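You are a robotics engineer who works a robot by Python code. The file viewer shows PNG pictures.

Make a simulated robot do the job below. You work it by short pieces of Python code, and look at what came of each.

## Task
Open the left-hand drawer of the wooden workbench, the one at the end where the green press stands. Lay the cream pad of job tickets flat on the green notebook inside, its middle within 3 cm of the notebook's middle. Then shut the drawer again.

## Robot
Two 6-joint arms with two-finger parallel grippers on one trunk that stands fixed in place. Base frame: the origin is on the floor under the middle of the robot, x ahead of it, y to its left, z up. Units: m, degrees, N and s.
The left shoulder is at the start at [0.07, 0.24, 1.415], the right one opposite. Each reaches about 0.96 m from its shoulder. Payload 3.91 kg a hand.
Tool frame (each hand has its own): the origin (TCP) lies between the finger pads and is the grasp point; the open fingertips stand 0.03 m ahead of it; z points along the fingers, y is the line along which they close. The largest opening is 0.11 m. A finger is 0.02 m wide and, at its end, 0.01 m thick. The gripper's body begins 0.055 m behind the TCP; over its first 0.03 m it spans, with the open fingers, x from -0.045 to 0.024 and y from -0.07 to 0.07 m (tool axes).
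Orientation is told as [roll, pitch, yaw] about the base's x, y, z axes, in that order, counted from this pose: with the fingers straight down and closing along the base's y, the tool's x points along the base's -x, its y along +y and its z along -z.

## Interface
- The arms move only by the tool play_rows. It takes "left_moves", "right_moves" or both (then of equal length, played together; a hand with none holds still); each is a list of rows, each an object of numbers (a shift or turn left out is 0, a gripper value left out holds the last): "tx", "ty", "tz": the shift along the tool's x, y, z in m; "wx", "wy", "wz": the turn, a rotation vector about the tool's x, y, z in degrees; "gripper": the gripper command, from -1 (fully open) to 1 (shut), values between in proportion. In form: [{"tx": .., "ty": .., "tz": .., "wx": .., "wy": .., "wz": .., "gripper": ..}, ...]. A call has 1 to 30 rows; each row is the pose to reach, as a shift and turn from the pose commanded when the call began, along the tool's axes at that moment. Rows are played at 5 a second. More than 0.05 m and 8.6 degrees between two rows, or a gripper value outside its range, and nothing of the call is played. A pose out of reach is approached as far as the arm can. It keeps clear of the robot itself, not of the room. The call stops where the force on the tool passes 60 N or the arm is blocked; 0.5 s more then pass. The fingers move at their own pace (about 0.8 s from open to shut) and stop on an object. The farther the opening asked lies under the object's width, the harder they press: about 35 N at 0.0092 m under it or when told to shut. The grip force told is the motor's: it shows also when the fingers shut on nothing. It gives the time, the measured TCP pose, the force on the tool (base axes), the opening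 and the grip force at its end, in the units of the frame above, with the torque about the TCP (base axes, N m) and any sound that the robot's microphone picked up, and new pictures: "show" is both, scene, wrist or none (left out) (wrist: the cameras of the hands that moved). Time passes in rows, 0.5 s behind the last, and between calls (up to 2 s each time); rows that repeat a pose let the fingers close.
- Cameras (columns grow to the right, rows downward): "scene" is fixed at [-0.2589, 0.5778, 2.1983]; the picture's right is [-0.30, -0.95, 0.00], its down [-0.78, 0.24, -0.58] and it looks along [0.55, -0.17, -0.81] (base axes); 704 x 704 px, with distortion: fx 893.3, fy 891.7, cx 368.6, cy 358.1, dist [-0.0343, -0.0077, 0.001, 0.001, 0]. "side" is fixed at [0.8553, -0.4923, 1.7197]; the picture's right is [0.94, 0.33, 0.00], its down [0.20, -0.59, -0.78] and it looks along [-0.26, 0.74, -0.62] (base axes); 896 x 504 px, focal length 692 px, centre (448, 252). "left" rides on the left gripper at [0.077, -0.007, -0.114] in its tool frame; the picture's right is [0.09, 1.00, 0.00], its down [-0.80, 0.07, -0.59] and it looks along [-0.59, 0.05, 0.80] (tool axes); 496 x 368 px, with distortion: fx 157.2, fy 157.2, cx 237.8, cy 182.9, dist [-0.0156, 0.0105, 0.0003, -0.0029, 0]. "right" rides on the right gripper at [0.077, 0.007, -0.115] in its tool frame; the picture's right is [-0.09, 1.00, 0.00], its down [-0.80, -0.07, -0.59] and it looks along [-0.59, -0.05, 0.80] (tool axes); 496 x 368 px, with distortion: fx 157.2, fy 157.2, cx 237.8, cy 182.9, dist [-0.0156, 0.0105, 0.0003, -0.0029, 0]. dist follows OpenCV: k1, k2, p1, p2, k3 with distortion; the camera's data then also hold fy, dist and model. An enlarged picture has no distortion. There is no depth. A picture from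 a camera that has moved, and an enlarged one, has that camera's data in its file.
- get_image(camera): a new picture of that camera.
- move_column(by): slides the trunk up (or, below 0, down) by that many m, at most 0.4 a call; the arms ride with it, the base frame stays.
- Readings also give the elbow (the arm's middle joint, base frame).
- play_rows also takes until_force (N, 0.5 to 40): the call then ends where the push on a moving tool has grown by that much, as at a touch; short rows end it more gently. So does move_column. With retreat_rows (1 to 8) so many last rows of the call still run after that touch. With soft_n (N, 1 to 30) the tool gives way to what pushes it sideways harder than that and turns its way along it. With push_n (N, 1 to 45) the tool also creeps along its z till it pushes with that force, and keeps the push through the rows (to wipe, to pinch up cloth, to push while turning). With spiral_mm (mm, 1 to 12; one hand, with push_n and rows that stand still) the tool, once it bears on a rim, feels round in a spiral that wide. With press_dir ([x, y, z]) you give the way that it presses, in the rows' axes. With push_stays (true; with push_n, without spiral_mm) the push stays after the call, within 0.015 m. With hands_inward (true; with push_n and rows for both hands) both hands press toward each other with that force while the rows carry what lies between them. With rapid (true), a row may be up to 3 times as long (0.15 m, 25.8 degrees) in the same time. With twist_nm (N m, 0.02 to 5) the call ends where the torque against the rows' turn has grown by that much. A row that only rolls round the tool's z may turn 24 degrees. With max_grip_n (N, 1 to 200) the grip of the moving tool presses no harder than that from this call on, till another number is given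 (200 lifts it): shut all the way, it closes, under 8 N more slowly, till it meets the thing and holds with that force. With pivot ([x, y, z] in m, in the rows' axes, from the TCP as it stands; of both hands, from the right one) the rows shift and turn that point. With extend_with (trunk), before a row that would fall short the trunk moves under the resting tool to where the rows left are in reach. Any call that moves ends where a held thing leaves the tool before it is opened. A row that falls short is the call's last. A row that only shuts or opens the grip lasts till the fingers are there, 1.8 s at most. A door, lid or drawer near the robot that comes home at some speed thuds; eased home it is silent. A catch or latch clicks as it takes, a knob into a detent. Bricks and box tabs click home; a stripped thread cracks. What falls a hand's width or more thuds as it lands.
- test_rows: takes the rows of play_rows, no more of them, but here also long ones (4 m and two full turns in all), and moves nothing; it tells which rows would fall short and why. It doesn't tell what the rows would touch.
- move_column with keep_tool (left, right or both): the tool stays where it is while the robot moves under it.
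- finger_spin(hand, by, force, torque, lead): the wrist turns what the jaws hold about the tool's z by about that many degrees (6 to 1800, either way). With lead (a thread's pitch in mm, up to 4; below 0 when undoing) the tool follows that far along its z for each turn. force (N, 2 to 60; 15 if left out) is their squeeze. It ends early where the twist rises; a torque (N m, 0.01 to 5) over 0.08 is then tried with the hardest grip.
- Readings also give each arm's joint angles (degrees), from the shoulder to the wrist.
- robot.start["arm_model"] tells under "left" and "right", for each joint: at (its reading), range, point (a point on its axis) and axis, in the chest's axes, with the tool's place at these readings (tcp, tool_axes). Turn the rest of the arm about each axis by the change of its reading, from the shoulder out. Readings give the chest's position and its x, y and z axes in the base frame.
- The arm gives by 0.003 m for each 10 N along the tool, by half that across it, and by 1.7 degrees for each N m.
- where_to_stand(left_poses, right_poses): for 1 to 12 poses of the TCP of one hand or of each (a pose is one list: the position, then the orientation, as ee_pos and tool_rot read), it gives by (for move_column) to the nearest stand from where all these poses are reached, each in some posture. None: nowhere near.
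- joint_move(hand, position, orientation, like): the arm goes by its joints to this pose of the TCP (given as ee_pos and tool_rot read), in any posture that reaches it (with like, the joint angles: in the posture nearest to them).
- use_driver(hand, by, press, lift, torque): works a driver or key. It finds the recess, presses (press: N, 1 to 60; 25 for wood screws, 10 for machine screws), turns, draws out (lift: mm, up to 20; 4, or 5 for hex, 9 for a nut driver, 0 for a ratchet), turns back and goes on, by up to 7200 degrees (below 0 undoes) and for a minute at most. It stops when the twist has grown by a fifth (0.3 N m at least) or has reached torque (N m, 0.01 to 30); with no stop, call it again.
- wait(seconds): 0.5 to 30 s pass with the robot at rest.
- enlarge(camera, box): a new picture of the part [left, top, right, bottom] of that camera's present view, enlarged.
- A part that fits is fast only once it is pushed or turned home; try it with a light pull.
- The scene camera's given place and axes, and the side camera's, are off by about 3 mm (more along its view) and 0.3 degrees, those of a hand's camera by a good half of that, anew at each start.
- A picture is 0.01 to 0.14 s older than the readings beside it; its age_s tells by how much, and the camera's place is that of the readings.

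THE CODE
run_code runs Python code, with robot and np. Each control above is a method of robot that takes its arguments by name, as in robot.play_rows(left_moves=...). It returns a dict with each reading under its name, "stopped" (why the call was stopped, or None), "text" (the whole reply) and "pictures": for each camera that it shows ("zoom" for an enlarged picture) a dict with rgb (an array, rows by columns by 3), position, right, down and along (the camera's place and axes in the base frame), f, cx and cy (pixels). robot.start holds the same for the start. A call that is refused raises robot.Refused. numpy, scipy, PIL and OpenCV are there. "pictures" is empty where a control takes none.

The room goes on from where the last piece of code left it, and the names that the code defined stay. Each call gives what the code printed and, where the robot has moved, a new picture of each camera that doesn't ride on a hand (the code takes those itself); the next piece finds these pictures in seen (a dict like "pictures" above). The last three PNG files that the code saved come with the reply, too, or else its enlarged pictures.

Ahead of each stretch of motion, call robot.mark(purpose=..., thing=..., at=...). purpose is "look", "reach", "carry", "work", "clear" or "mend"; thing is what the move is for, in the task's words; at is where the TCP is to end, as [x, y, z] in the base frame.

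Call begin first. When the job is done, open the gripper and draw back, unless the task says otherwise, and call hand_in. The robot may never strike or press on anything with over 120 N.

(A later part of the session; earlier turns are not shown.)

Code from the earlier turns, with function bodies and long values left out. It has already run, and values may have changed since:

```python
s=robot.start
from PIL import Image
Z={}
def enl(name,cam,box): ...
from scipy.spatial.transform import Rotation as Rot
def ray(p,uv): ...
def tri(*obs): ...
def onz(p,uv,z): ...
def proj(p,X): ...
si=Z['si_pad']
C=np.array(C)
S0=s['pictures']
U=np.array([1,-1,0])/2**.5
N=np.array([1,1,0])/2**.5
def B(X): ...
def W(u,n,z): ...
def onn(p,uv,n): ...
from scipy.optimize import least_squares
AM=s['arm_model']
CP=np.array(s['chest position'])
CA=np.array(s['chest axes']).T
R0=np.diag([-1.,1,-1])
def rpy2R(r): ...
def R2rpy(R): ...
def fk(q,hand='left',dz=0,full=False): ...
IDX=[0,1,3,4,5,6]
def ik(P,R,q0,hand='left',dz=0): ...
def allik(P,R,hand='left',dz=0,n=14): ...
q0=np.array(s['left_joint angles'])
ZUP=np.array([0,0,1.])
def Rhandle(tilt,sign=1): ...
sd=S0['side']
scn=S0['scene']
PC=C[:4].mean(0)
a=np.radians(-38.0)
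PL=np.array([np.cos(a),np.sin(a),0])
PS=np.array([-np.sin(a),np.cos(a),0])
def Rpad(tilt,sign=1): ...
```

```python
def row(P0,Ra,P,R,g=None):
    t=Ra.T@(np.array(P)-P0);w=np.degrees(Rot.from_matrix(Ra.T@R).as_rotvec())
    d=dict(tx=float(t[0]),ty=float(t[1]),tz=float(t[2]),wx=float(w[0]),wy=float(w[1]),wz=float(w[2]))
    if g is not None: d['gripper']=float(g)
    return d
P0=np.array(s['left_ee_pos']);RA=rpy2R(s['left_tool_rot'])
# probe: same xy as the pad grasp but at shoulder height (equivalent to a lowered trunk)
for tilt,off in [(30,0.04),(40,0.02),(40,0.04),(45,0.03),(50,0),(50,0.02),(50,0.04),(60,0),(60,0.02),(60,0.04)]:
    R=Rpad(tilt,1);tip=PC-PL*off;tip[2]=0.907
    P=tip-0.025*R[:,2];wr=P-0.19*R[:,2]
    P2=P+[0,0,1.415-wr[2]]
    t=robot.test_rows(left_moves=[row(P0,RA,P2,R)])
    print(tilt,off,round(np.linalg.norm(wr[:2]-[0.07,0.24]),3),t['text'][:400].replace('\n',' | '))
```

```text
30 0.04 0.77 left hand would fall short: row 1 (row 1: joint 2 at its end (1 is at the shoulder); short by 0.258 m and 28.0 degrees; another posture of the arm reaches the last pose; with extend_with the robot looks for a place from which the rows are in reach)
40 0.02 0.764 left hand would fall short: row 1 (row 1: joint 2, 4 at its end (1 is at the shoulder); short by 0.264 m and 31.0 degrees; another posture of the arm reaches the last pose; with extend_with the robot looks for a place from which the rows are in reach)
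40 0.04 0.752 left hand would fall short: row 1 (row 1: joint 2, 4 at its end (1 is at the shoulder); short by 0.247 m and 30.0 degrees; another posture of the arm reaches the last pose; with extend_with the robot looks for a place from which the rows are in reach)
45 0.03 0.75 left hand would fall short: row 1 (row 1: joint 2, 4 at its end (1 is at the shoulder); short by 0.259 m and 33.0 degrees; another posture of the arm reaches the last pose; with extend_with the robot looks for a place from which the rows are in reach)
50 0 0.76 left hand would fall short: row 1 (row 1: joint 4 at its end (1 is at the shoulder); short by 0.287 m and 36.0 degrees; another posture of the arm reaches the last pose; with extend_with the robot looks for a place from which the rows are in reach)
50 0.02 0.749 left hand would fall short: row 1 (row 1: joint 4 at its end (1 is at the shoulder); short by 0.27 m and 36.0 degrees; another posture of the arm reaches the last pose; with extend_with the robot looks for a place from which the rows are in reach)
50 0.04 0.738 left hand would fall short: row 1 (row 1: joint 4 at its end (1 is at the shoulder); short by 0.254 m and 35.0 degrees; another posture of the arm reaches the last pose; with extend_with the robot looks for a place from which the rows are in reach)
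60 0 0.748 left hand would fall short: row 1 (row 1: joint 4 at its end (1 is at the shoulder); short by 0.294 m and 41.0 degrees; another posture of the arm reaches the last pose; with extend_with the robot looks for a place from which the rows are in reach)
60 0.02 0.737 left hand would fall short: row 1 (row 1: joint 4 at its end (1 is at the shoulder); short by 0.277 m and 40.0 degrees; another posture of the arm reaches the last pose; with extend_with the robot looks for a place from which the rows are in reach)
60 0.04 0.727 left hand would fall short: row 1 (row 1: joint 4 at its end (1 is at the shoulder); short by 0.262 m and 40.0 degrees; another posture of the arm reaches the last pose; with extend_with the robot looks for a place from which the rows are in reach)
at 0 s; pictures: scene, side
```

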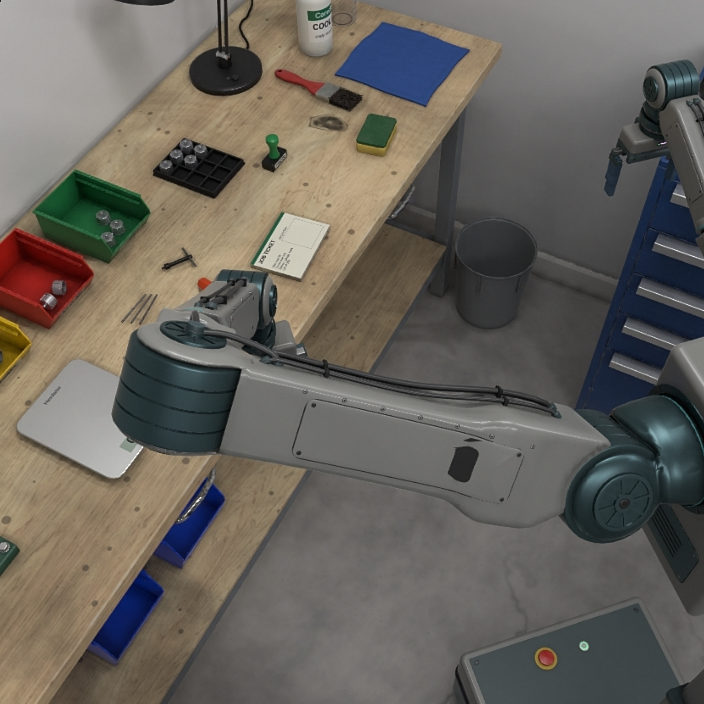

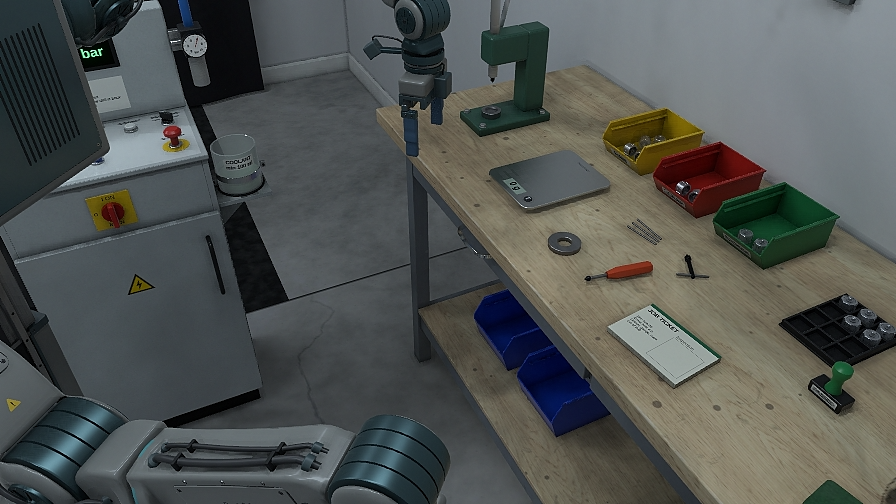

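```python
X,e=tri((Z['r_front'],(428,100)),(Z['si_r'],(413,297)));print('drawer R bottom corner',B(X),e)
X,e=tri((Z['r_front'],(408,111)),(Z['si_r'],(448,342)));print('next corner',B(X),e)
def onu(p,uv,u):
    o,d=ray(p,uv);return o+d*(u-o@U)/(d@U)
print('cab top edge',[B(onu(S0['right'],q,0.90)) for q in [(0,115),(140,190),(0,75),(160,167)]], B(onu(scn,(663,158),0.9)))
def handpts(P,R,w=0.11):
    L=[]
    for y in (-1,1):
        L+= [[x,y*(w/2+0.012),0.03] for x in (-.01,.01)]
        L+= [[x,y*0.075,z] for x in(-0.045,0.024) for z in (-0.055,-0.11)]
    L+=[[0.095,0,-0.114]]
    return P+np.array(L)@R.T
for tilt in (10,15):
  for like in ([-10,25,0,70,110,30,22],[-10,25,0,70,-70,-30,22]):
    sign=-1 if like[4]>0 else 1
    R=Rhandle(tilt,sign);G=W(-0.105,0.803,0.802)
    print('tilt',tilt,'sign',sign)
    for n in (0.803,0.65,0.5,0.45):
        print('  n',n,np.round(ik(W(-0.105,n,0.802),R,like)[0]))
    qe,err=ik(G-0.11*R[:,2],R,like)
    for f in np.linspace(0,1,11):
        q=q0+(qe-q0)*f;P,RR,pts=fk(q,full=True);hp=np.array([B(x) for x in handpts(P,RR)])
        print('   ',round(f,1),B(P),'max n',hp[:,1].max().round(3),'min z',hp[:,2].min().round(3),'elbow',B(pts[3]))
```

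```text
drawer R bottom corner [0.2888 0.8569 0.7389] [0.0022, 0.0022]
next corner [0.3061 0.8602 0.7329] [0.0005, 0.0005]
cab top edge [array([0.9   , 0.0621, 0.9592]), array([0.9   , 0.2731, 0.9723]), array([ 0.9   , -0.008 ,  0.8773]), array([0.9   , 0.2763, 0.8796])] [0.9    0.3347 0.9715]
tilt 10 sign -1
  n 0.803 [-1. 25.  0. 54. 85. 34. 46.]
  n 0.65 [-19.  18.   0.  76.  89.  43.  37.]
  n 0.5 [-33.   7.   0.  87.  76.  48.  40.]
  n 0.45 [-37.   3.   0.  88.  69.  49.  43.]
    0.0 [-0.0396  0.6866  1.1524] max n 0.771 min z 1.122 elbow [-0.2923  0.5601  1.5671]
    0.1 [-0.0307  0.7143  1.1314] max n 0.792 min z 1.089 elbow [-0.337   0.5533  1.5161]
    0.2 [-0.0279  0.7425  1.1127] max n 0.809 min z 1.06 elbow [-0.3732  0.5396  1.4602]
    0.3 [-0.0323  0.7687  1.0934] max n 0.821 min z 1.033 elbow [-0.3997  0.5196  1.4008]
    0.4 [-0.0436  0.7904  1.0708] max n 0.828 min z 1.005 elbow [-0.4156  0.494   1.34  ]
    0.5 [-0.0601  0.8046  1.0427] max n 0.839 min z 0.973 elbow [-0.4206  0.4634  1.2794]
    0.6 [-0.079   0.8088  1.0078] max n 0.84 min z 0.936 elbow [-0.4145  0.4287  1.2211]
    0.7 [-0.0965  0.8009  0.9663] max n 0.834 min z 0.894 elbow [-0.3977  0.3907  1.1668]
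    0.8 [-0.1089  0.7794  0.9193] max n 0.817 min z 0.847 elbow [-0.3708  0.3502  1.1185]
    0.9 [-0.1126  0.7438  0.8697] max n 0.784 min z 0.798 elbow [-0.3349  0.3082  1.0776]
    1.0 [-0.105   0.6947  0.8211] max n 0.736 min z 0.75 elbow [-0.2911  0.2654  1.0457]
tilt 10 sign 1
  n 0.803 [ -1.  25.   0.  54. -95. -34.  46.]
  n 0.65 [-19.  18.   0.  77. -91. -43.  37.]
  n 0.5 [ -33.    7.    0.   87. -104.  -48.   40.]
  n 0.45 [ -37.    3.    0.   88. -111.  -49.   43.]
    0.0 [-0.0396  0.6866  1.1524] max n 0.771 min z 1.122 elbow [-0.2923  0.5601  1.5671]
    0.1 [-0.0725  0.7419  1.1289] max n 0.815 min z 1.089 elbow [-0.337   0.5533  1.5161]
    0.2 [-0.1074  0.7877  1.1042] max n 0.853 min z 1.056 elbow [-0.3732  0.5396  1.4602]
    0.3 [-0.1424  0.8215  1.0772] max n 0.887 min z 1.021 elbow [-0.3997  0.5197  1.4009]
    0.4 [-0.1743  0.8414  1.047 ] max n 0.905 min z 0.984 elbow [-0.4156  0.494   1.34  ]
    0.5 [-0.1993  0.8467  1.0131] max n 0.907 min z 0.945 elbow [-0.4206  0.4635  1.2794]
    0.6 [-0.2134  0.8382  0.9759] max n 0.894 min z 0.905 elbow [-0.4146  0.4287  1.2211]
    0.7 [-0.2129  0.8171  0.9362] max n 0.869 min z 0.863 elbow [-0.3978  0.3907  1.1669]
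    0.8 [-0.1954  0.7851  0.8957] max n 0.833 min z 0.822 elbow [-0.3709  0.3503  1.1185]
    0.9 [-0.1595  0.7439  0.8565] max n 0.789 min z 0.784 elbow [-0.3349  0.3082  1.0777]
    1.0 [-0.105   0.6947  0.8211] max n 0.736 min z 0.75 elbow [-0.2912  0.2654  1.0457]
tilt 15 sign -1
  n 0.803 [-2. 26.  0. 58. 98. 31. 35.]
  n 0.65 [-20.  19.   0.  80.  99.  41.  29.]
  n 0.5 [-34.   8.   0.  90.  84.  45.  33.]
  n 0.45 [-38.   3.   0.  91.  77.  45.  37.]
    0.0 [-0.0396  0.6866  1.1524] max n 0.771 min z 1.122 elbow [-0.2923  0.5601  1.5671]
    0.1 [-0.0284  0.7074  1.1308] max n 0.787 min z 1.088 elbow [-0.336   0.5536  1.5171]
    0.2 [-0.0221  0.7301  1.1126] max n 0.8 min z 1.059 elbow [-0.3717  0.5404  1.4624]
    0.3 [-0.0225  0.7528  1.0948] max n 0.809 min z 1.033 elbow [-0.3984  0.521   1.4045]
    0.4 [-0.0302  0.7731  1.0747] max n 0.812 min z 1.008 elbow [-0.4151  0.4959  1.3451]
    0.5 [-0.0441  0.7881  1.0495] max n 0.822 min z 0.979 elbow [-0.4215  0.4659  1.286 ]
    0.6 [-0.0621  0.7949  1.0176] max n 0.825 min z 0.946 elbow [-0.4175  0.4317  1.2288]
    0.7 [-0.081   0.7908  0.9784] max n 0.824 min z 0.906 elbow [-0.4031  0.394   1.1754]
    0.8 [-0.0968  0.7737  0.9324] max n 0.813 min z 0.86 elbow [-0.3791  0.3539  1.1273]
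    0.9 [-0.106   0.7425  0.882 ] max n 0.786 min z 0.81 elbow [-0.3463  0.312   1.0862]
    1.0 [-0.105   0.6967  0.8305] max n 0.743 min z 0.758 elbow [-0.3058  0.2693  1.0533]
tilt 15 sign 1
  n 0.803 [ -2.  26.   0.  58. -82. -31.  35.]
  n 0.65 [-20.  19.   0.  80. -81. -41.  29.]
  n 0.5 [-34.   8.   0.  90. -96. -45.  33.]
  n 0.45 [ -38.    3.    0.   92. -103.  -45.   37.]
    0.0 [-0.0396  0.6866  1.1524] max n 0.771 min z 1.122 elbow [-0.2923  0.5601  1.5671]
    0.1 [-0.0695  0.7351  1.1277] max n 0.81 min z 1.089 elbow [-0.336   0.5536  1.5171]
    0.2 [-0.1001  0.7754  1.1016] max n 0.841 min z 1.055 elbow [-0.3717  0.5404  1.4624]
    0.3 [-0.1301  0.8054  1.0733] max n 0.873 min z 1.019 elbow [-0.3984  0.521   1.4045]
    0.4 [-0.1572  0.8236  1.0425] max n 0.89 min z 0.982 elbow [-0.4151  0.496   1.3451]
    0.5 [-0.1785  0.8293  1.0089] max n 0.894 min z 0.943 elbow [-0.4215  0.4659  1.286 ]
    0.6 [-0.191   0.8228  0.973 ] max n 0.884 min z 0.903 elbow [-0.4175  0.4317  1.2289]
    0.7 [-0.1916  0.8049  0.9356] max n 0.862 min z 0.863 elbow [-0.4032  0.3941  1.1754]
    0.8 [-0.1783  0.777   0.8981] max n 0.831 min z 0.824 elbow [-0.3792  0.3539  1.1274]
    0.9 [-0.1496  0.7405  0.8623] max n 0.791 min z 0.789 elbow [-0.3464  0.312   1.0862]
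    1.0 [-0.105   0.6967  0.8305] max n 0.743 min z 0.758 elbow [-0.3058  0.2693  1.0533]
at 0 s; pictures: none, as the robot has not moved
```

```python
def benchclear(pts):
    b=np.array([B(x) for x in pts]);dn=np.maximum(0.7955-b[:,1],0);dzz=np.maximum(np.maximum(b[:,2]-0.9,0.865-b[:,2]),0)
    return np.hypot(dn,dzz).min()
like=[-10,25,0,70,110,30,22]
R=Rhandle(15,-1)
for n,z in [(0.65,0.84),(0.62,0.85),(0.60,0.856),(0.62,0.88),(0.65,0.90),(0.58,0.86)]:
    qe,err=ik(W(-0.105,n,z),R,like)
    c=[benchclear(handpts(*fk(q0+(qe-q0)*f))) for f in np.linspace(0,1,41)]
    print(n,z,np.round(qe),round(min(c),3))
for sign in (1,-1):
  for tilt,off in [(45,0.03),(50,0.025)]:
    Rp=Rpad(tilt,sign);tip=PC-PL*off;tip[2]=0.907
    P=tip-0.025*Rp[:,2]
    for dz in (-0.28,-0.35):
        sol=allik(P,Rp,dz=dz,n=12)
        print(sign,tilt,off,dz,[ (np.round(q).astype(int).tolist(),B(fk(q,dz=dz,full=True)[2][3]).round(2).tolist()) for q in sol])
```

```text
0.65 0.84 [-23.  22.   0.  88. 107.  43.  21.] 0.019
0.62 0.85 [-27.  20.   0.  93. 107.  44.  20.] 0.044
0.6 0.856 [-29.  19.   0.  96. 106.  45.  19.] 0.059
0.62 0.88 [-29.  22.   0.  99. 112.  46.  15.] 0.062
0.65 0.9 [-27.  26.   0. 100. 118.  47.  11.] 0.055
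0.58 0.86 [-31.  18.   0.  98. 104.  46.  19.] 0.072
1 45 0.03 -0.28 [([69, 19, 0, 30, -136, 74, 123], [0.05, 0.58, 1.02]), ([69, 19, 0, 30, 44, -74, -57], [0.05, 0.58, 1.02])]
1 45 0.03 -0.35 [([73, 19, 0, 33, -138, 79, 127], [0.05, 0.58, 0.97]), ([73, 19, 0, 33, 42, -79, -53], [0.05, 0.58, 0.97])]
1 50 0.025 -0.28 [([67, 20, 0, 32, -131, 71, 122], [0.04, 0.57, 1.0]), ([67, 20, 0, 32, 49, -71, -58], [0.04, 0.57, 1.0])]
1 50 0.025 -0.35 [([71, 20, 0, 35, -133, 77, 126], [0.04, 0.58, 0.96]), ([71, 20, 0, 35, 47, -77, -54], [0.04, 0.58, 0.96])]
-1 45 0.03 -0.28 [([69, 19, 0, 30, -136, 74, -57], [0.05, 0.58, 1.02]), ([69, 19, 0, 30, 44, -74, 123], [0.05, 0.57, 1.01])]
-1 45 0.03 -0.35 [([73, 19, 0, 33, -138, 79, -53], [0.05, 0.58, 0.97])]
-1 50 0.025 -0.28 [([67, 20, 0, 32, -131, 71, -58], [0.04, 0.57, 1.0]), ([67, 20, 0, 32, 49, -71, 122], [0.04, 0.57, 1.0])]
-1 50 0.025 -0.35 [([71, 20, 0, 35, -133, 77, -54], [0.04, 0.58, 0.96])]
at 0 s; pictures: none, as the robot has not moved
```

```python
RH=Rhandle(15,-1)
HG=W(-0.105,0.804,0.8025)
Ppre=W(-0.105,0.60,0.858)
qe,err=ik(Ppre,RH,like)
robot.mark(purpose='reach',thing='handle of the left-hand drawer',at=[float(x) for x in HG])
r=robot.joint_move(hand='left',position=[float(x) for x in Ppre],orientation=[float(x) for x in R2rpy(RH)],like=[float(x) for x in qe])
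print(r['text'])
last=r
def cur(r): return np.array(r['left_ee_pos']),rpy2R(r['left_tool_rot'])
print(B(cur(r)[0]),cur(r)[1],RH)
def snap(name,cam='left',k=2):
    p=robot.get_image(camera=cam)['pictures'][cam];Z[name]=p
    im=Image.fromarray(p['rgb']);im.resize((im.width*k,im.height*k),Image.LANCZOS).save(name+'.png');return p
p=snap('l1');print(proj(p,W(-0.105,0.81,0.801))*2)
```

```text
t: 5.1
left_ee_pos: [0.3509, 0.4995, 0.857]
left_tool_rot: [-74.9, -0.2, 134.7]
left_ft_force: [0.2, -0.1, 0.8]
left_wrist_torque: [0.05, -0.01, -0.03]
left_width: 0.1103
left_grasp_force: 0.1
left_joint angles: [-29.6, 19.3, 0.0, 96.4, 106.3, 45.1, 18.3]
left_elbow: [-0.1042, 0.3744, 1.0652]
right_ee_pos: [0.7251, -0.2404, 1.1026]
right_tool_rot: [-0.1, -0.1, 0.1]
right_ft_force: [0.0, 0.9, -0.4]
right_wrist_torque: [0.01, 0.0, 0.0]
right_width: 0.11
right_grasp_force: 0.1
right_joint angles: [48.1, 0.0, 0.0, 67.3, -0.1, -115.3, 0.0]
right_elbow: [0.3891, -0.2405, 1.1556]
trunk travel left (down, up): [-0.91, 0.03]
chest position: [0.0032, 0.0005, 1.4161]
chest axes: [[1.0, 0.0, -0.0023], [0.0, 1.0, -0.0006], [0.0023, 0.0006, 1.0]]
[-0.1051  0.6013  0.857 ] [[ 0.7034 -0.1875  0.6856]
 [-0.7108 -0.1808  0.6798]
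 [-0.0035 -0.9655 -0.2605]] [[ 0.7071 -0.183   0.683 ]
 [-0.7071 -0.183   0.683 ]
 [ 0.     -0.9659 -0.2588]]
[475.4846 231.8749]
at 5 s; pictures: scene, side, l1.png
```

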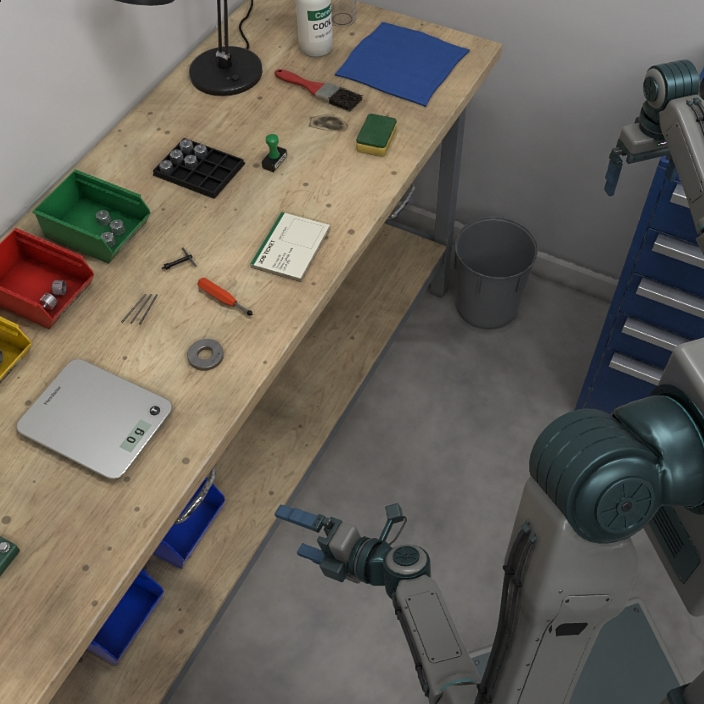

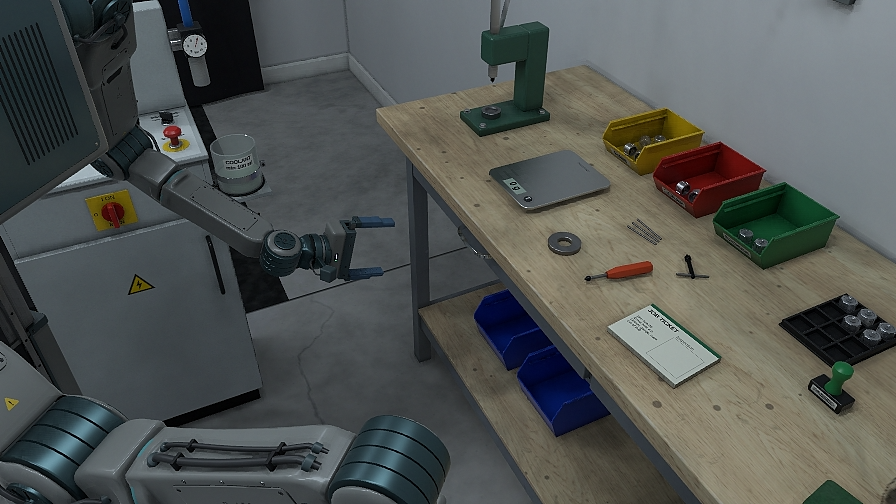

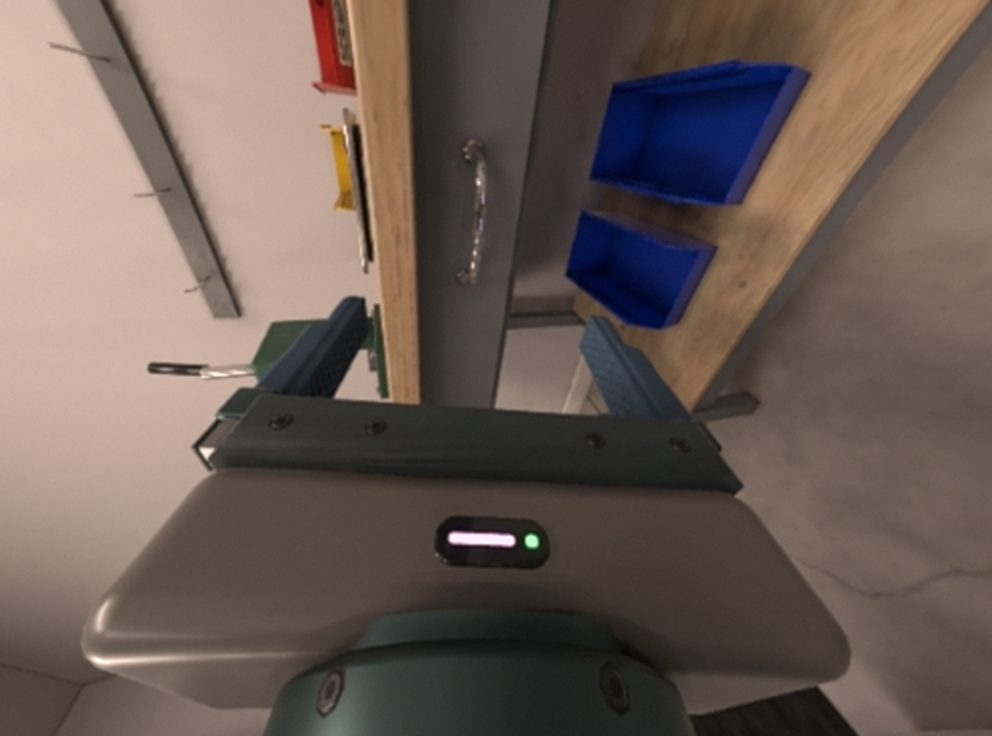

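```python
p=enl('l1z','left',[190,62,290,152])
print(proj(p,W(-0.105,0.81,0.801)),proj(p,W(-0.1498,0.8163,0.801)),proj(p,W(-0.0614,0.8166,0.801)))
enl('si_hand','side',[250,190,410,310]);enl('sc_hand','scene',[265,470,435,640])
```

```text
l1z (369, 496, 3) {'position': array([0.3281, 0.3672, 0.8938]), 'right': array([-0.1236, -0.2436, -0.962 ]), 'down': array([-0.9846,  0.1509,  0.0883]), 'along': array([ 0.1236,  0.958 , -0.2585]), 'f': 637.1, 'cx': 237.4, 'cy': 494.0, 'age_s': 0.047}
[237.5037 221.8297] [227.4347 306.2092] [241.8376 117.839 ]
si_hand (504, 896, 3) {'position': array([ 0.8553, -0.4923,  1.7197]), 'right': array([0.9445, 0.3286, 0.    ]), 'down': array([ 0.2037, -0.5853, -0.7848]), 'along': array([-0.2579,  0.7412, -0.6198]), 'f': 2907.9, 'cx': 943.6, 'cy': 260.4, 'age_s': 0.088}
sc_hand (704, 704, 3) {'position': array([-0.2589,  0.5778,  2.1983]), 'right': array([-0.2988, -0.9543,  0.    ]), 'down': array([-0.7771,  0.2433, -0.5804]), 'along': array([ 0.5539, -0.1734, -0.8143]), 'f': 3673.0, 'cx': 429.2, 'cy': -461.1, 'age_s': 0.084}
at 5 s; pictures: l1z.png, si_hand.png, sc_hand.png
```

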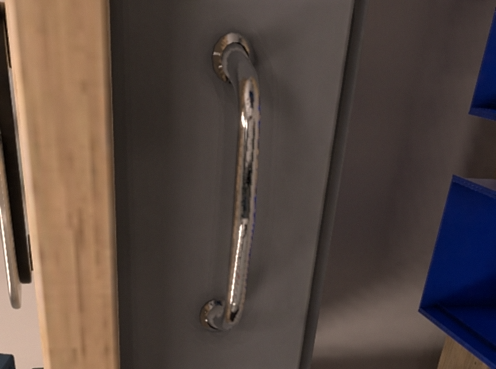

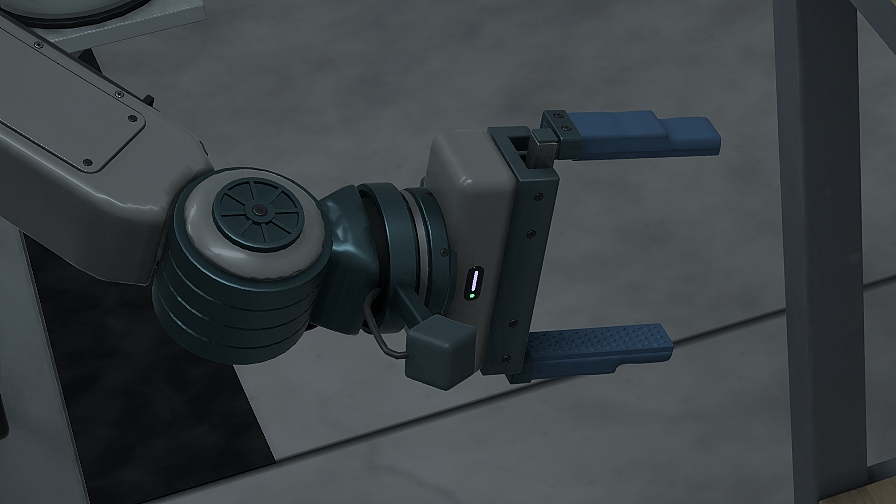

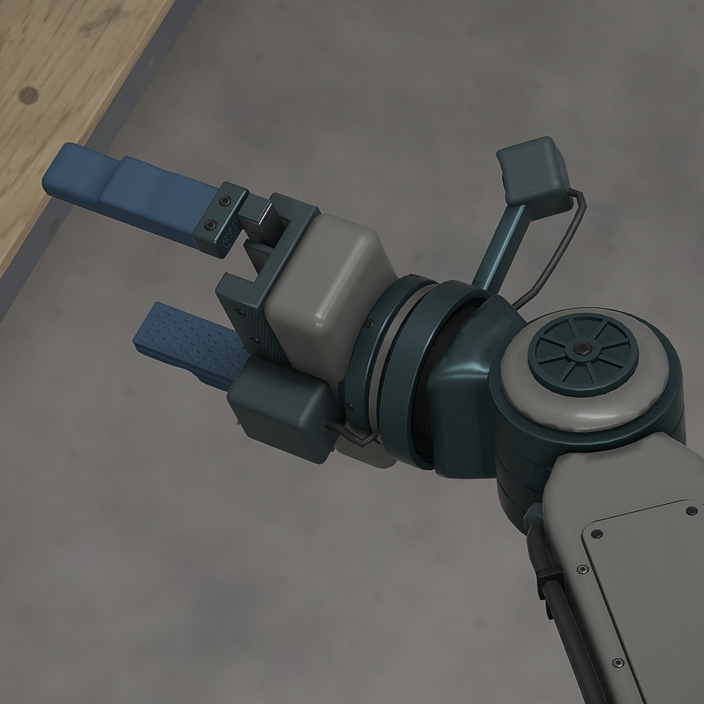

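```python
X,e=tri((Z['l1z'],(243,220)),(Z['l_h2'],(213,193)));print(B(X),e)
X,e=tri((Z['l1z'],(243,220)),(Z['l_h2'],(213,193)),(Z['si_h2'],(318,258)),(Z['sc_h2'],(385,368)));print(B(X),e)
print('roses',B(onz(Z['l1z'],(232,57),0.799)),B(onz(Z['l1z'],(215,315),0.799)),B(onn(Z['l1z'],(232,57),0.853)),B(onn(Z['l1z'],(215,315),0.853)))
print('slab bottom',B(onn(Z['l1z'],(116,200),0.7955)),'front bottom',B(onn(Z['l1z'],(328,200),0.853)))
from scipy.spatial.transform import Slerp
CMD=[Ppre.copy(),RH.copy()]
def g_of(w): return float(np.clip(1-2*w/0.11,-1,1))
def play(poses,**kw):
    # poses: list of (P,R,g)
    global last
    rows=[row(CMD[0],CMD[1],P,R,g) for P,R,g in poses]
    r=robot.play_rows(left_moves=rows,**kw);last=r
    if r['stopped'] is None and not any(k in kw for k in('soft_n','push_n')):
        CMD[0],CMD[1]=np.array(poses[-1][0]),np.array(poses[-1][1])
    else:
        CMD[0],CMD[1]=cur(r)
    return r
def test(poses):
    return robot.test_rows(left_moves=[row(CMD[0],CMD[1],P,R,g) for P,R,g in poses])['text']
def brief(r):
    P,R=cur(r)
    print('t',r['t'],'stopped',r['stopped'],'P',P,'B',B(P),'rot',r['left_tool_rot'],'F',r['left_ft_force'],'T',r['left_wrist_torque'],'w',r['left_width'],'gf',r['left_grasp_force'],'q',r['left_joint angles'],'chest',r['chest position'])
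    print([l for l in r['text'].split('\n') if not l.startswith(('left_','right_','t:','trunk travel','chest '))])
def ease(n):
    x=np.arange(1,n+1)/n;return 0.5*(x*x*(3-2*x))+0.5*x
HG=W(-0.105,0.806,0.8003)
poses=[(Ppre+(HG-Ppre)*f,RH,g_of(0.045)) for f in ease(9)]
print(test(poses))
```

```text
[-0.1053  0.8148  0.7968] [0.0001, 0.0001]
[-0.105   0.8112  0.7992] [0.0014, 0.0025, 0.0018, 0.003]
roses [-0.0398  0.8488  0.799 ] [-0.1673  0.8487  0.799 ] [-0.04    0.853   0.7979] [-0.1689  0.853   0.7979]
slab bottom [-0.0936  0.7955  0.8614] front bottom [-0.1026  0.853   0.7362]
every row is in reach
at 5 s; pictures: scene, side
```

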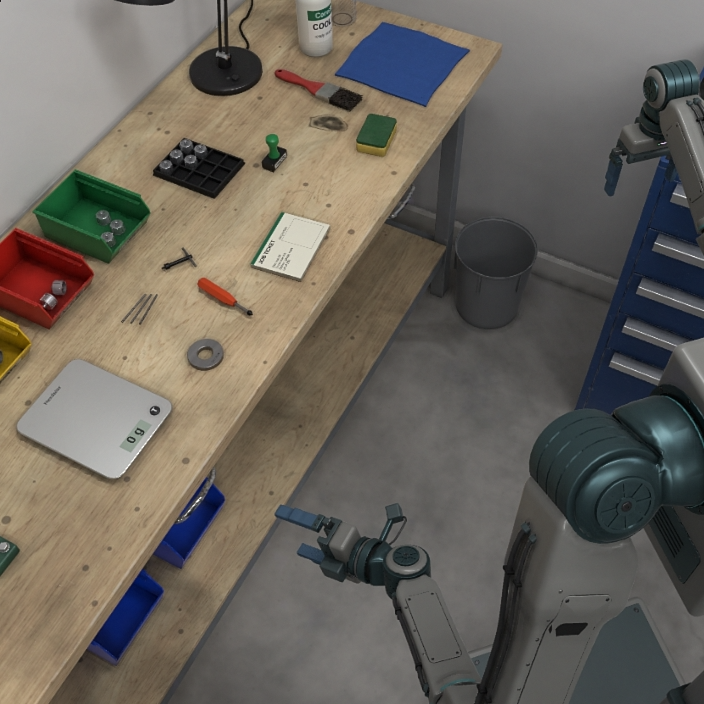

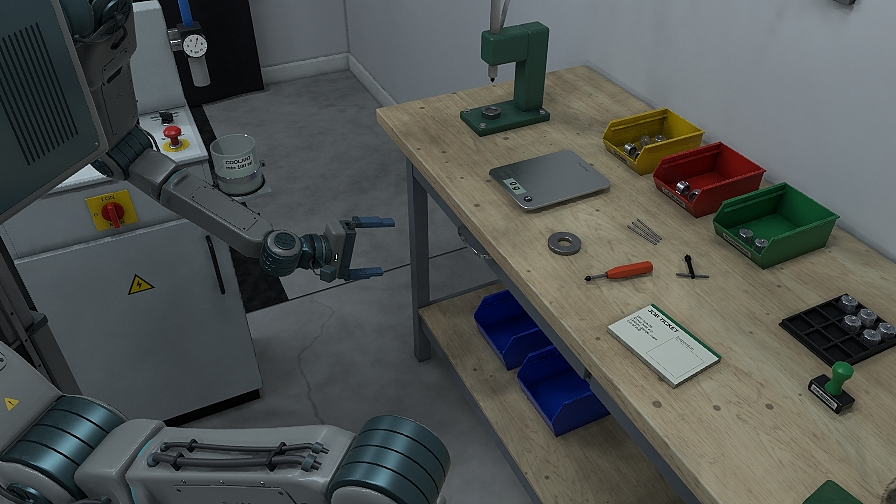

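```python
HG=W(-0.105,0.805,0.7998)
robot.mark(purpose='reach',thing='handle of the left-hand drawer',at=[float(x) for x in HG])
poses=[(Ppre+(HG-Ppre)*f,RH,g_of(0.04)) for f in ease(10)]
poses+=[(HG,RH,1.0)]
r=play(poses);brief(r)
p=snap('l2')
```

```text
t 8.3 stopped None P [0.4942 0.6439 0.8006] B [-0.1059  0.8048  0.8006] rot [-75.2, -0.3, 134.7] F [-0.2, 0.0, 2.8] T [0.21, 0.12, -0.1] w 0.0112 gf 34.8 q [-2.3, 26.4, 0.0, 58.2, 96.9, 30.9, 35.4] chest [0.0037, 0.0005, 1.4162]
["left joints allow a turn about the tool's z of: [200.0, -130.0]"]
at 8 s; pictures: scene, side, l2.png
```

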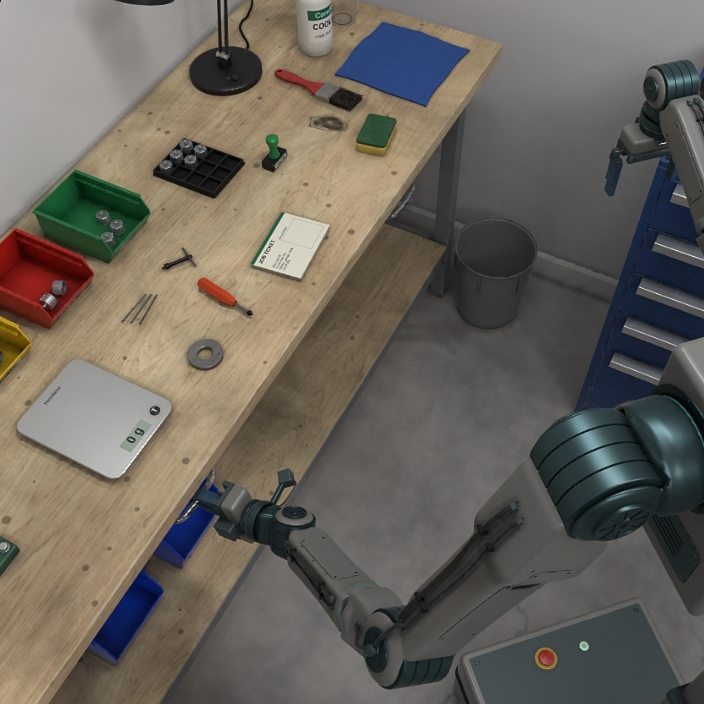

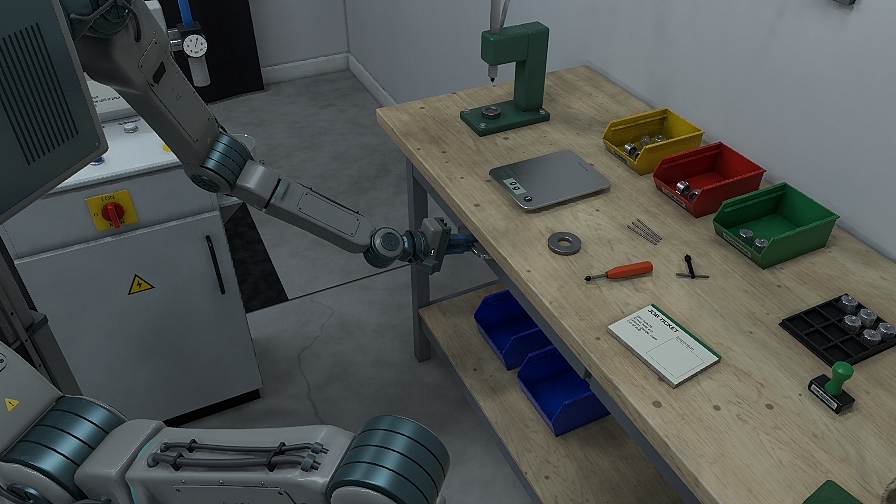

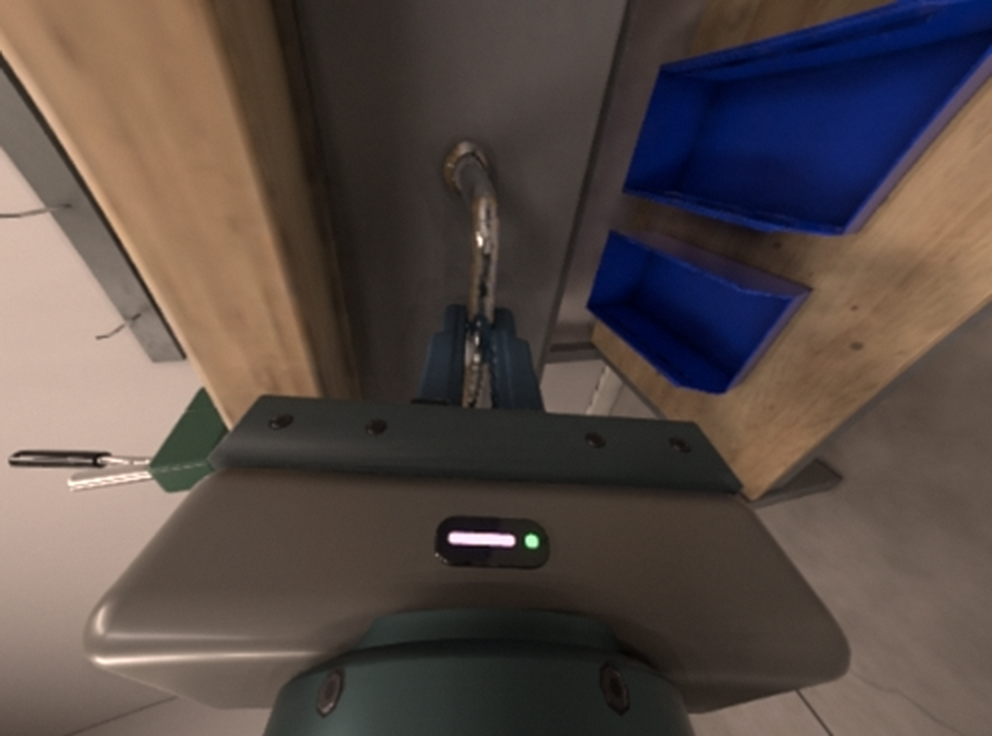

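```python
Pe=HG-N*0.26
poses=[(HG+(Pe-HG)*f,RH,1.0) for f in ease(16)]
print(test(poses))
robot.mark(purpose='work',thing='left-hand drawer',at=[float(x) for x in Pe])
r=play(poses,soft_n=10);brief(r)
p=snap('l3')
```

```text
every row is in reach
t 12.0 stopped None P [0.3121 0.4609 0.7999] B [-0.1052  0.5466  0.7999] rot [-75.0, -0.5, 134.9] F [-0.6, 4.7, 0.8] T [0.15, 0.11, -0.19] w 0.0112 gf 35.3 q [-30.1, 11.8, 0.0, 88.1, 89.8, 43.9, 30.5] chest [0.0027, 0.0008, 1.4161]
["left joints allow a turn about the tool's z of: [200.0, -140.0]"]
at 12 s; pictures: scene, side, l3.png
```

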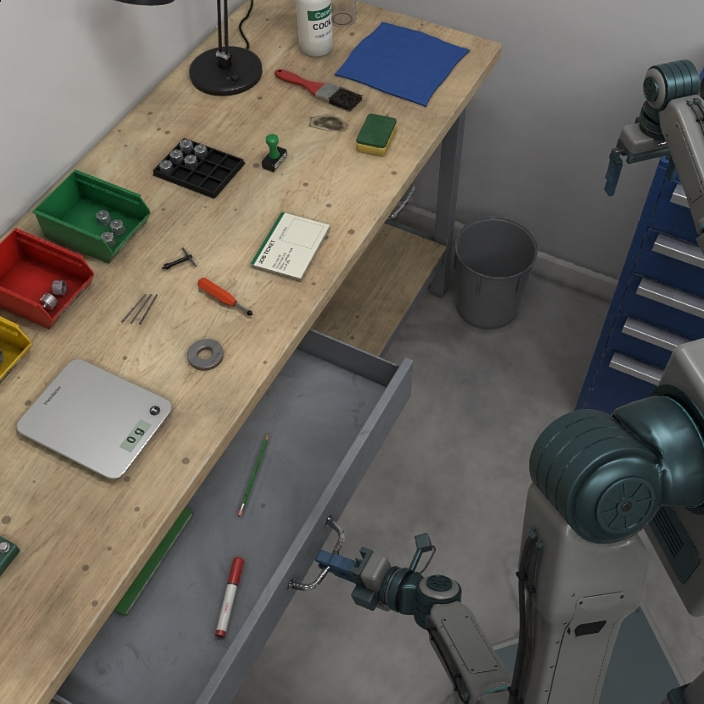

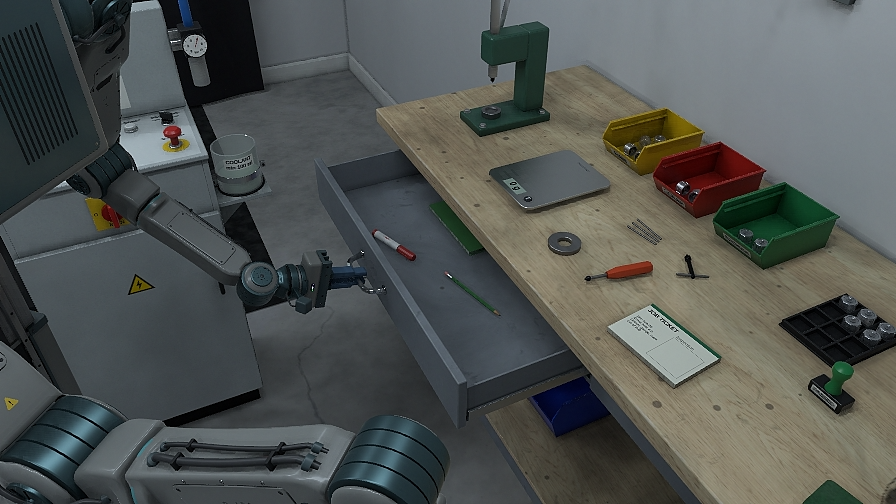

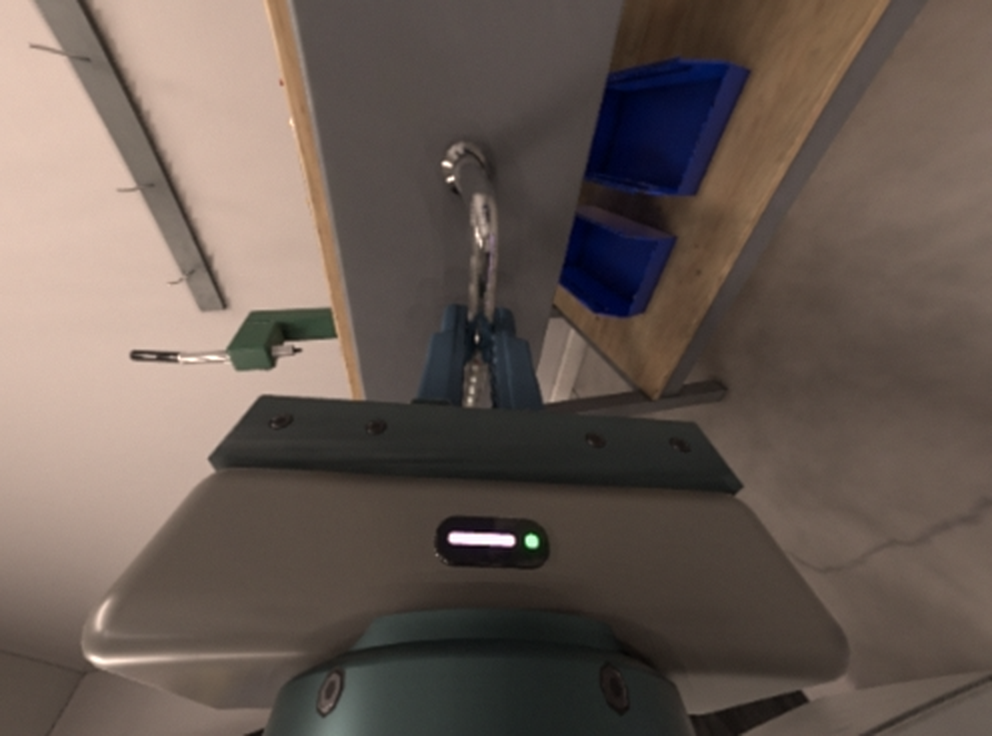

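```python
enl('sc_n','scene',[90,490,230,630]);enl('si_n','side',[410,185,510,265]);enl('si_run','side',[440,330,620,440])
```

```text
sc_n (704, 704, 3) {'position': array([-0.2589,  0.5778,  2.1983]), 'right': array([-0.2988, -0.9543,  0.    ]), 'down': array([-0.7771,  0.2433, -0.5804]), 'along': array([ 0.5539, -0.1734, -0.8143]), 'f': 4432.7, 'cx': 1393.1, 'cy': -656.6, 'age_s': 0.07}
si_n (504, 896, 3) {'position': array([ 0.8553, -0.4923,  1.7197]), 'right': array([0.9445, 0.3286, 0.    ]), 'down': array([ 0.2037, -0.5853, -0.7848]), 'along': array([-0.2579,  0.7412, -0.6198]), 'f': 4361.9, 'cx': 372.4, 'cy': 422.1, 'age_s': 0.075}
si_run (504, 896, 3) {'position': array([ 0.8553, -0.4923,  1.7197]), 'right': array([0.9445, 0.3286, 0.    ]), 'down': array([ 0.2037, -0.5853, -0.7848]), 'along': array([-0.2579,  0.7412, -0.6198]), 'f': 3172.3, 'cx': 72.3, 'cy': -357.4, 'age_s': 0.075}
at 12 s; pictures: sc_n.png, si_n.png, si_run.png
```

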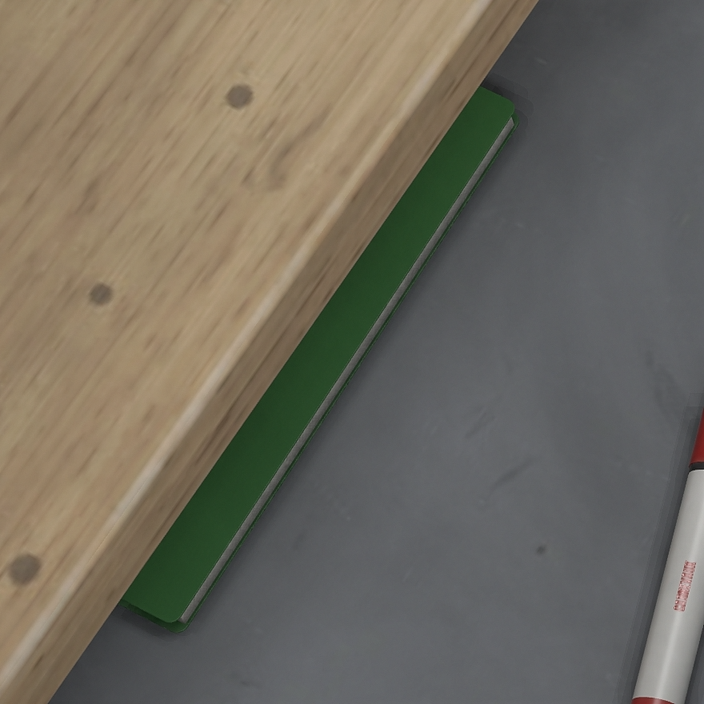

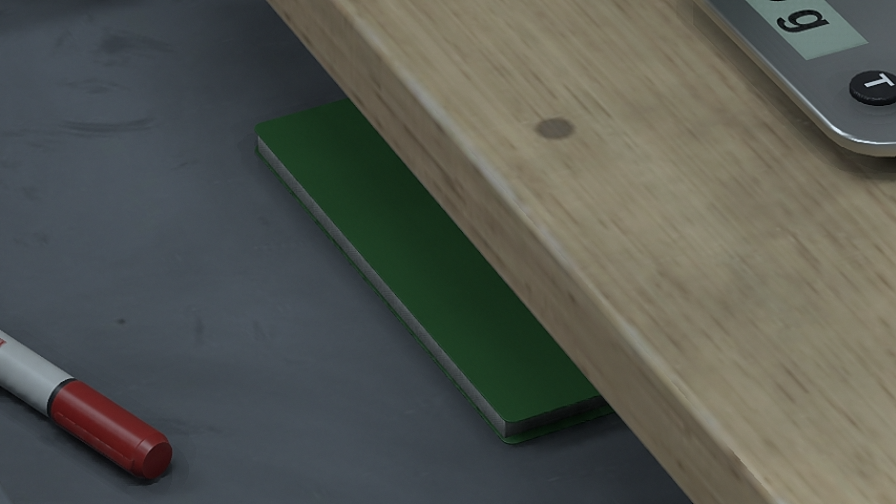

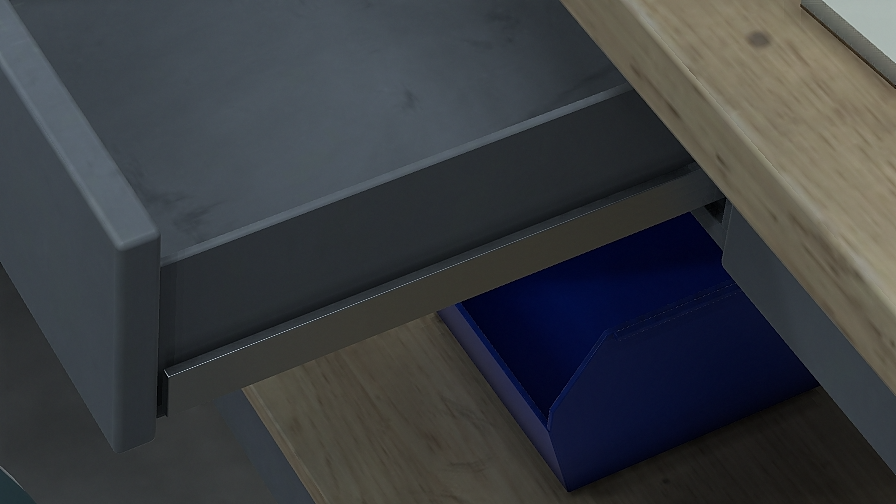

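```python
for a,b in [((518,107),(506,424)),((176,626),(254,126)),((541,550),(121,321))]:
    X,e=tri((Z['sc_n'],a),(Z['si_n'],b));print(B(X),e)
sc0=seen['scene'];sd0=seen['side']
print('front top R',[ (B(X),e) for X,e in [tri((sc0,(413,362)),(Z['si_run'],(120,249)))]])
print('side wall top', B(onu(Z['si_run'],(162,266),0.275)),B(onu(Z['si_run'],(620,92),0.275)))
print('marker',B(onz(sd0,(374,232),0.765)),B(onz(sd0,(414,258),0.765)),'pencil',B(onz(sd0,(445,272),0.76)),B(onz(sd0,(501,316),0.76)))
print('left wall',B(onz(sd0,(330,167),0.84)),B(onz(sd0,(400,150),0.84)),B(onz(sd0,(348,191),0.757)))
for d in (0.35,0.40,0.45):
    print(d,test([(HG-N*d,RH,1.0)]))
```

```text
[-0.1207  0.8258  0.7579] [0.003, 0.003]
[-0.3294  0.8216  0.7576] [0.0044, 0.0044]
[-0.2496  0.7316  0.7471] [0.0035, 0.0035]
front top R [(array([0.2872, 0.5951, 0.8554]), [0.0023, 0.0023])]
side wall top [0.275 0.621 0.822] [0.275  0.82   0.8224]
marker [-0.2768  0.6617  0.765 ] [-0.1487  0.7065  0.765 ] pencil [-0.0812  0.7497  0.76  ] [0.0913 0.7913 0.76  ]
left wall [-0.4742  0.6288  0.84  ] [-0.4758  0.8134  0.84  ] [-0.4781  0.6684  0.757 ]
0.35 every row is in reach
0.4 every row is in reach
0.45 every row is in reach
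at 12 s; pictures: scene, side
```

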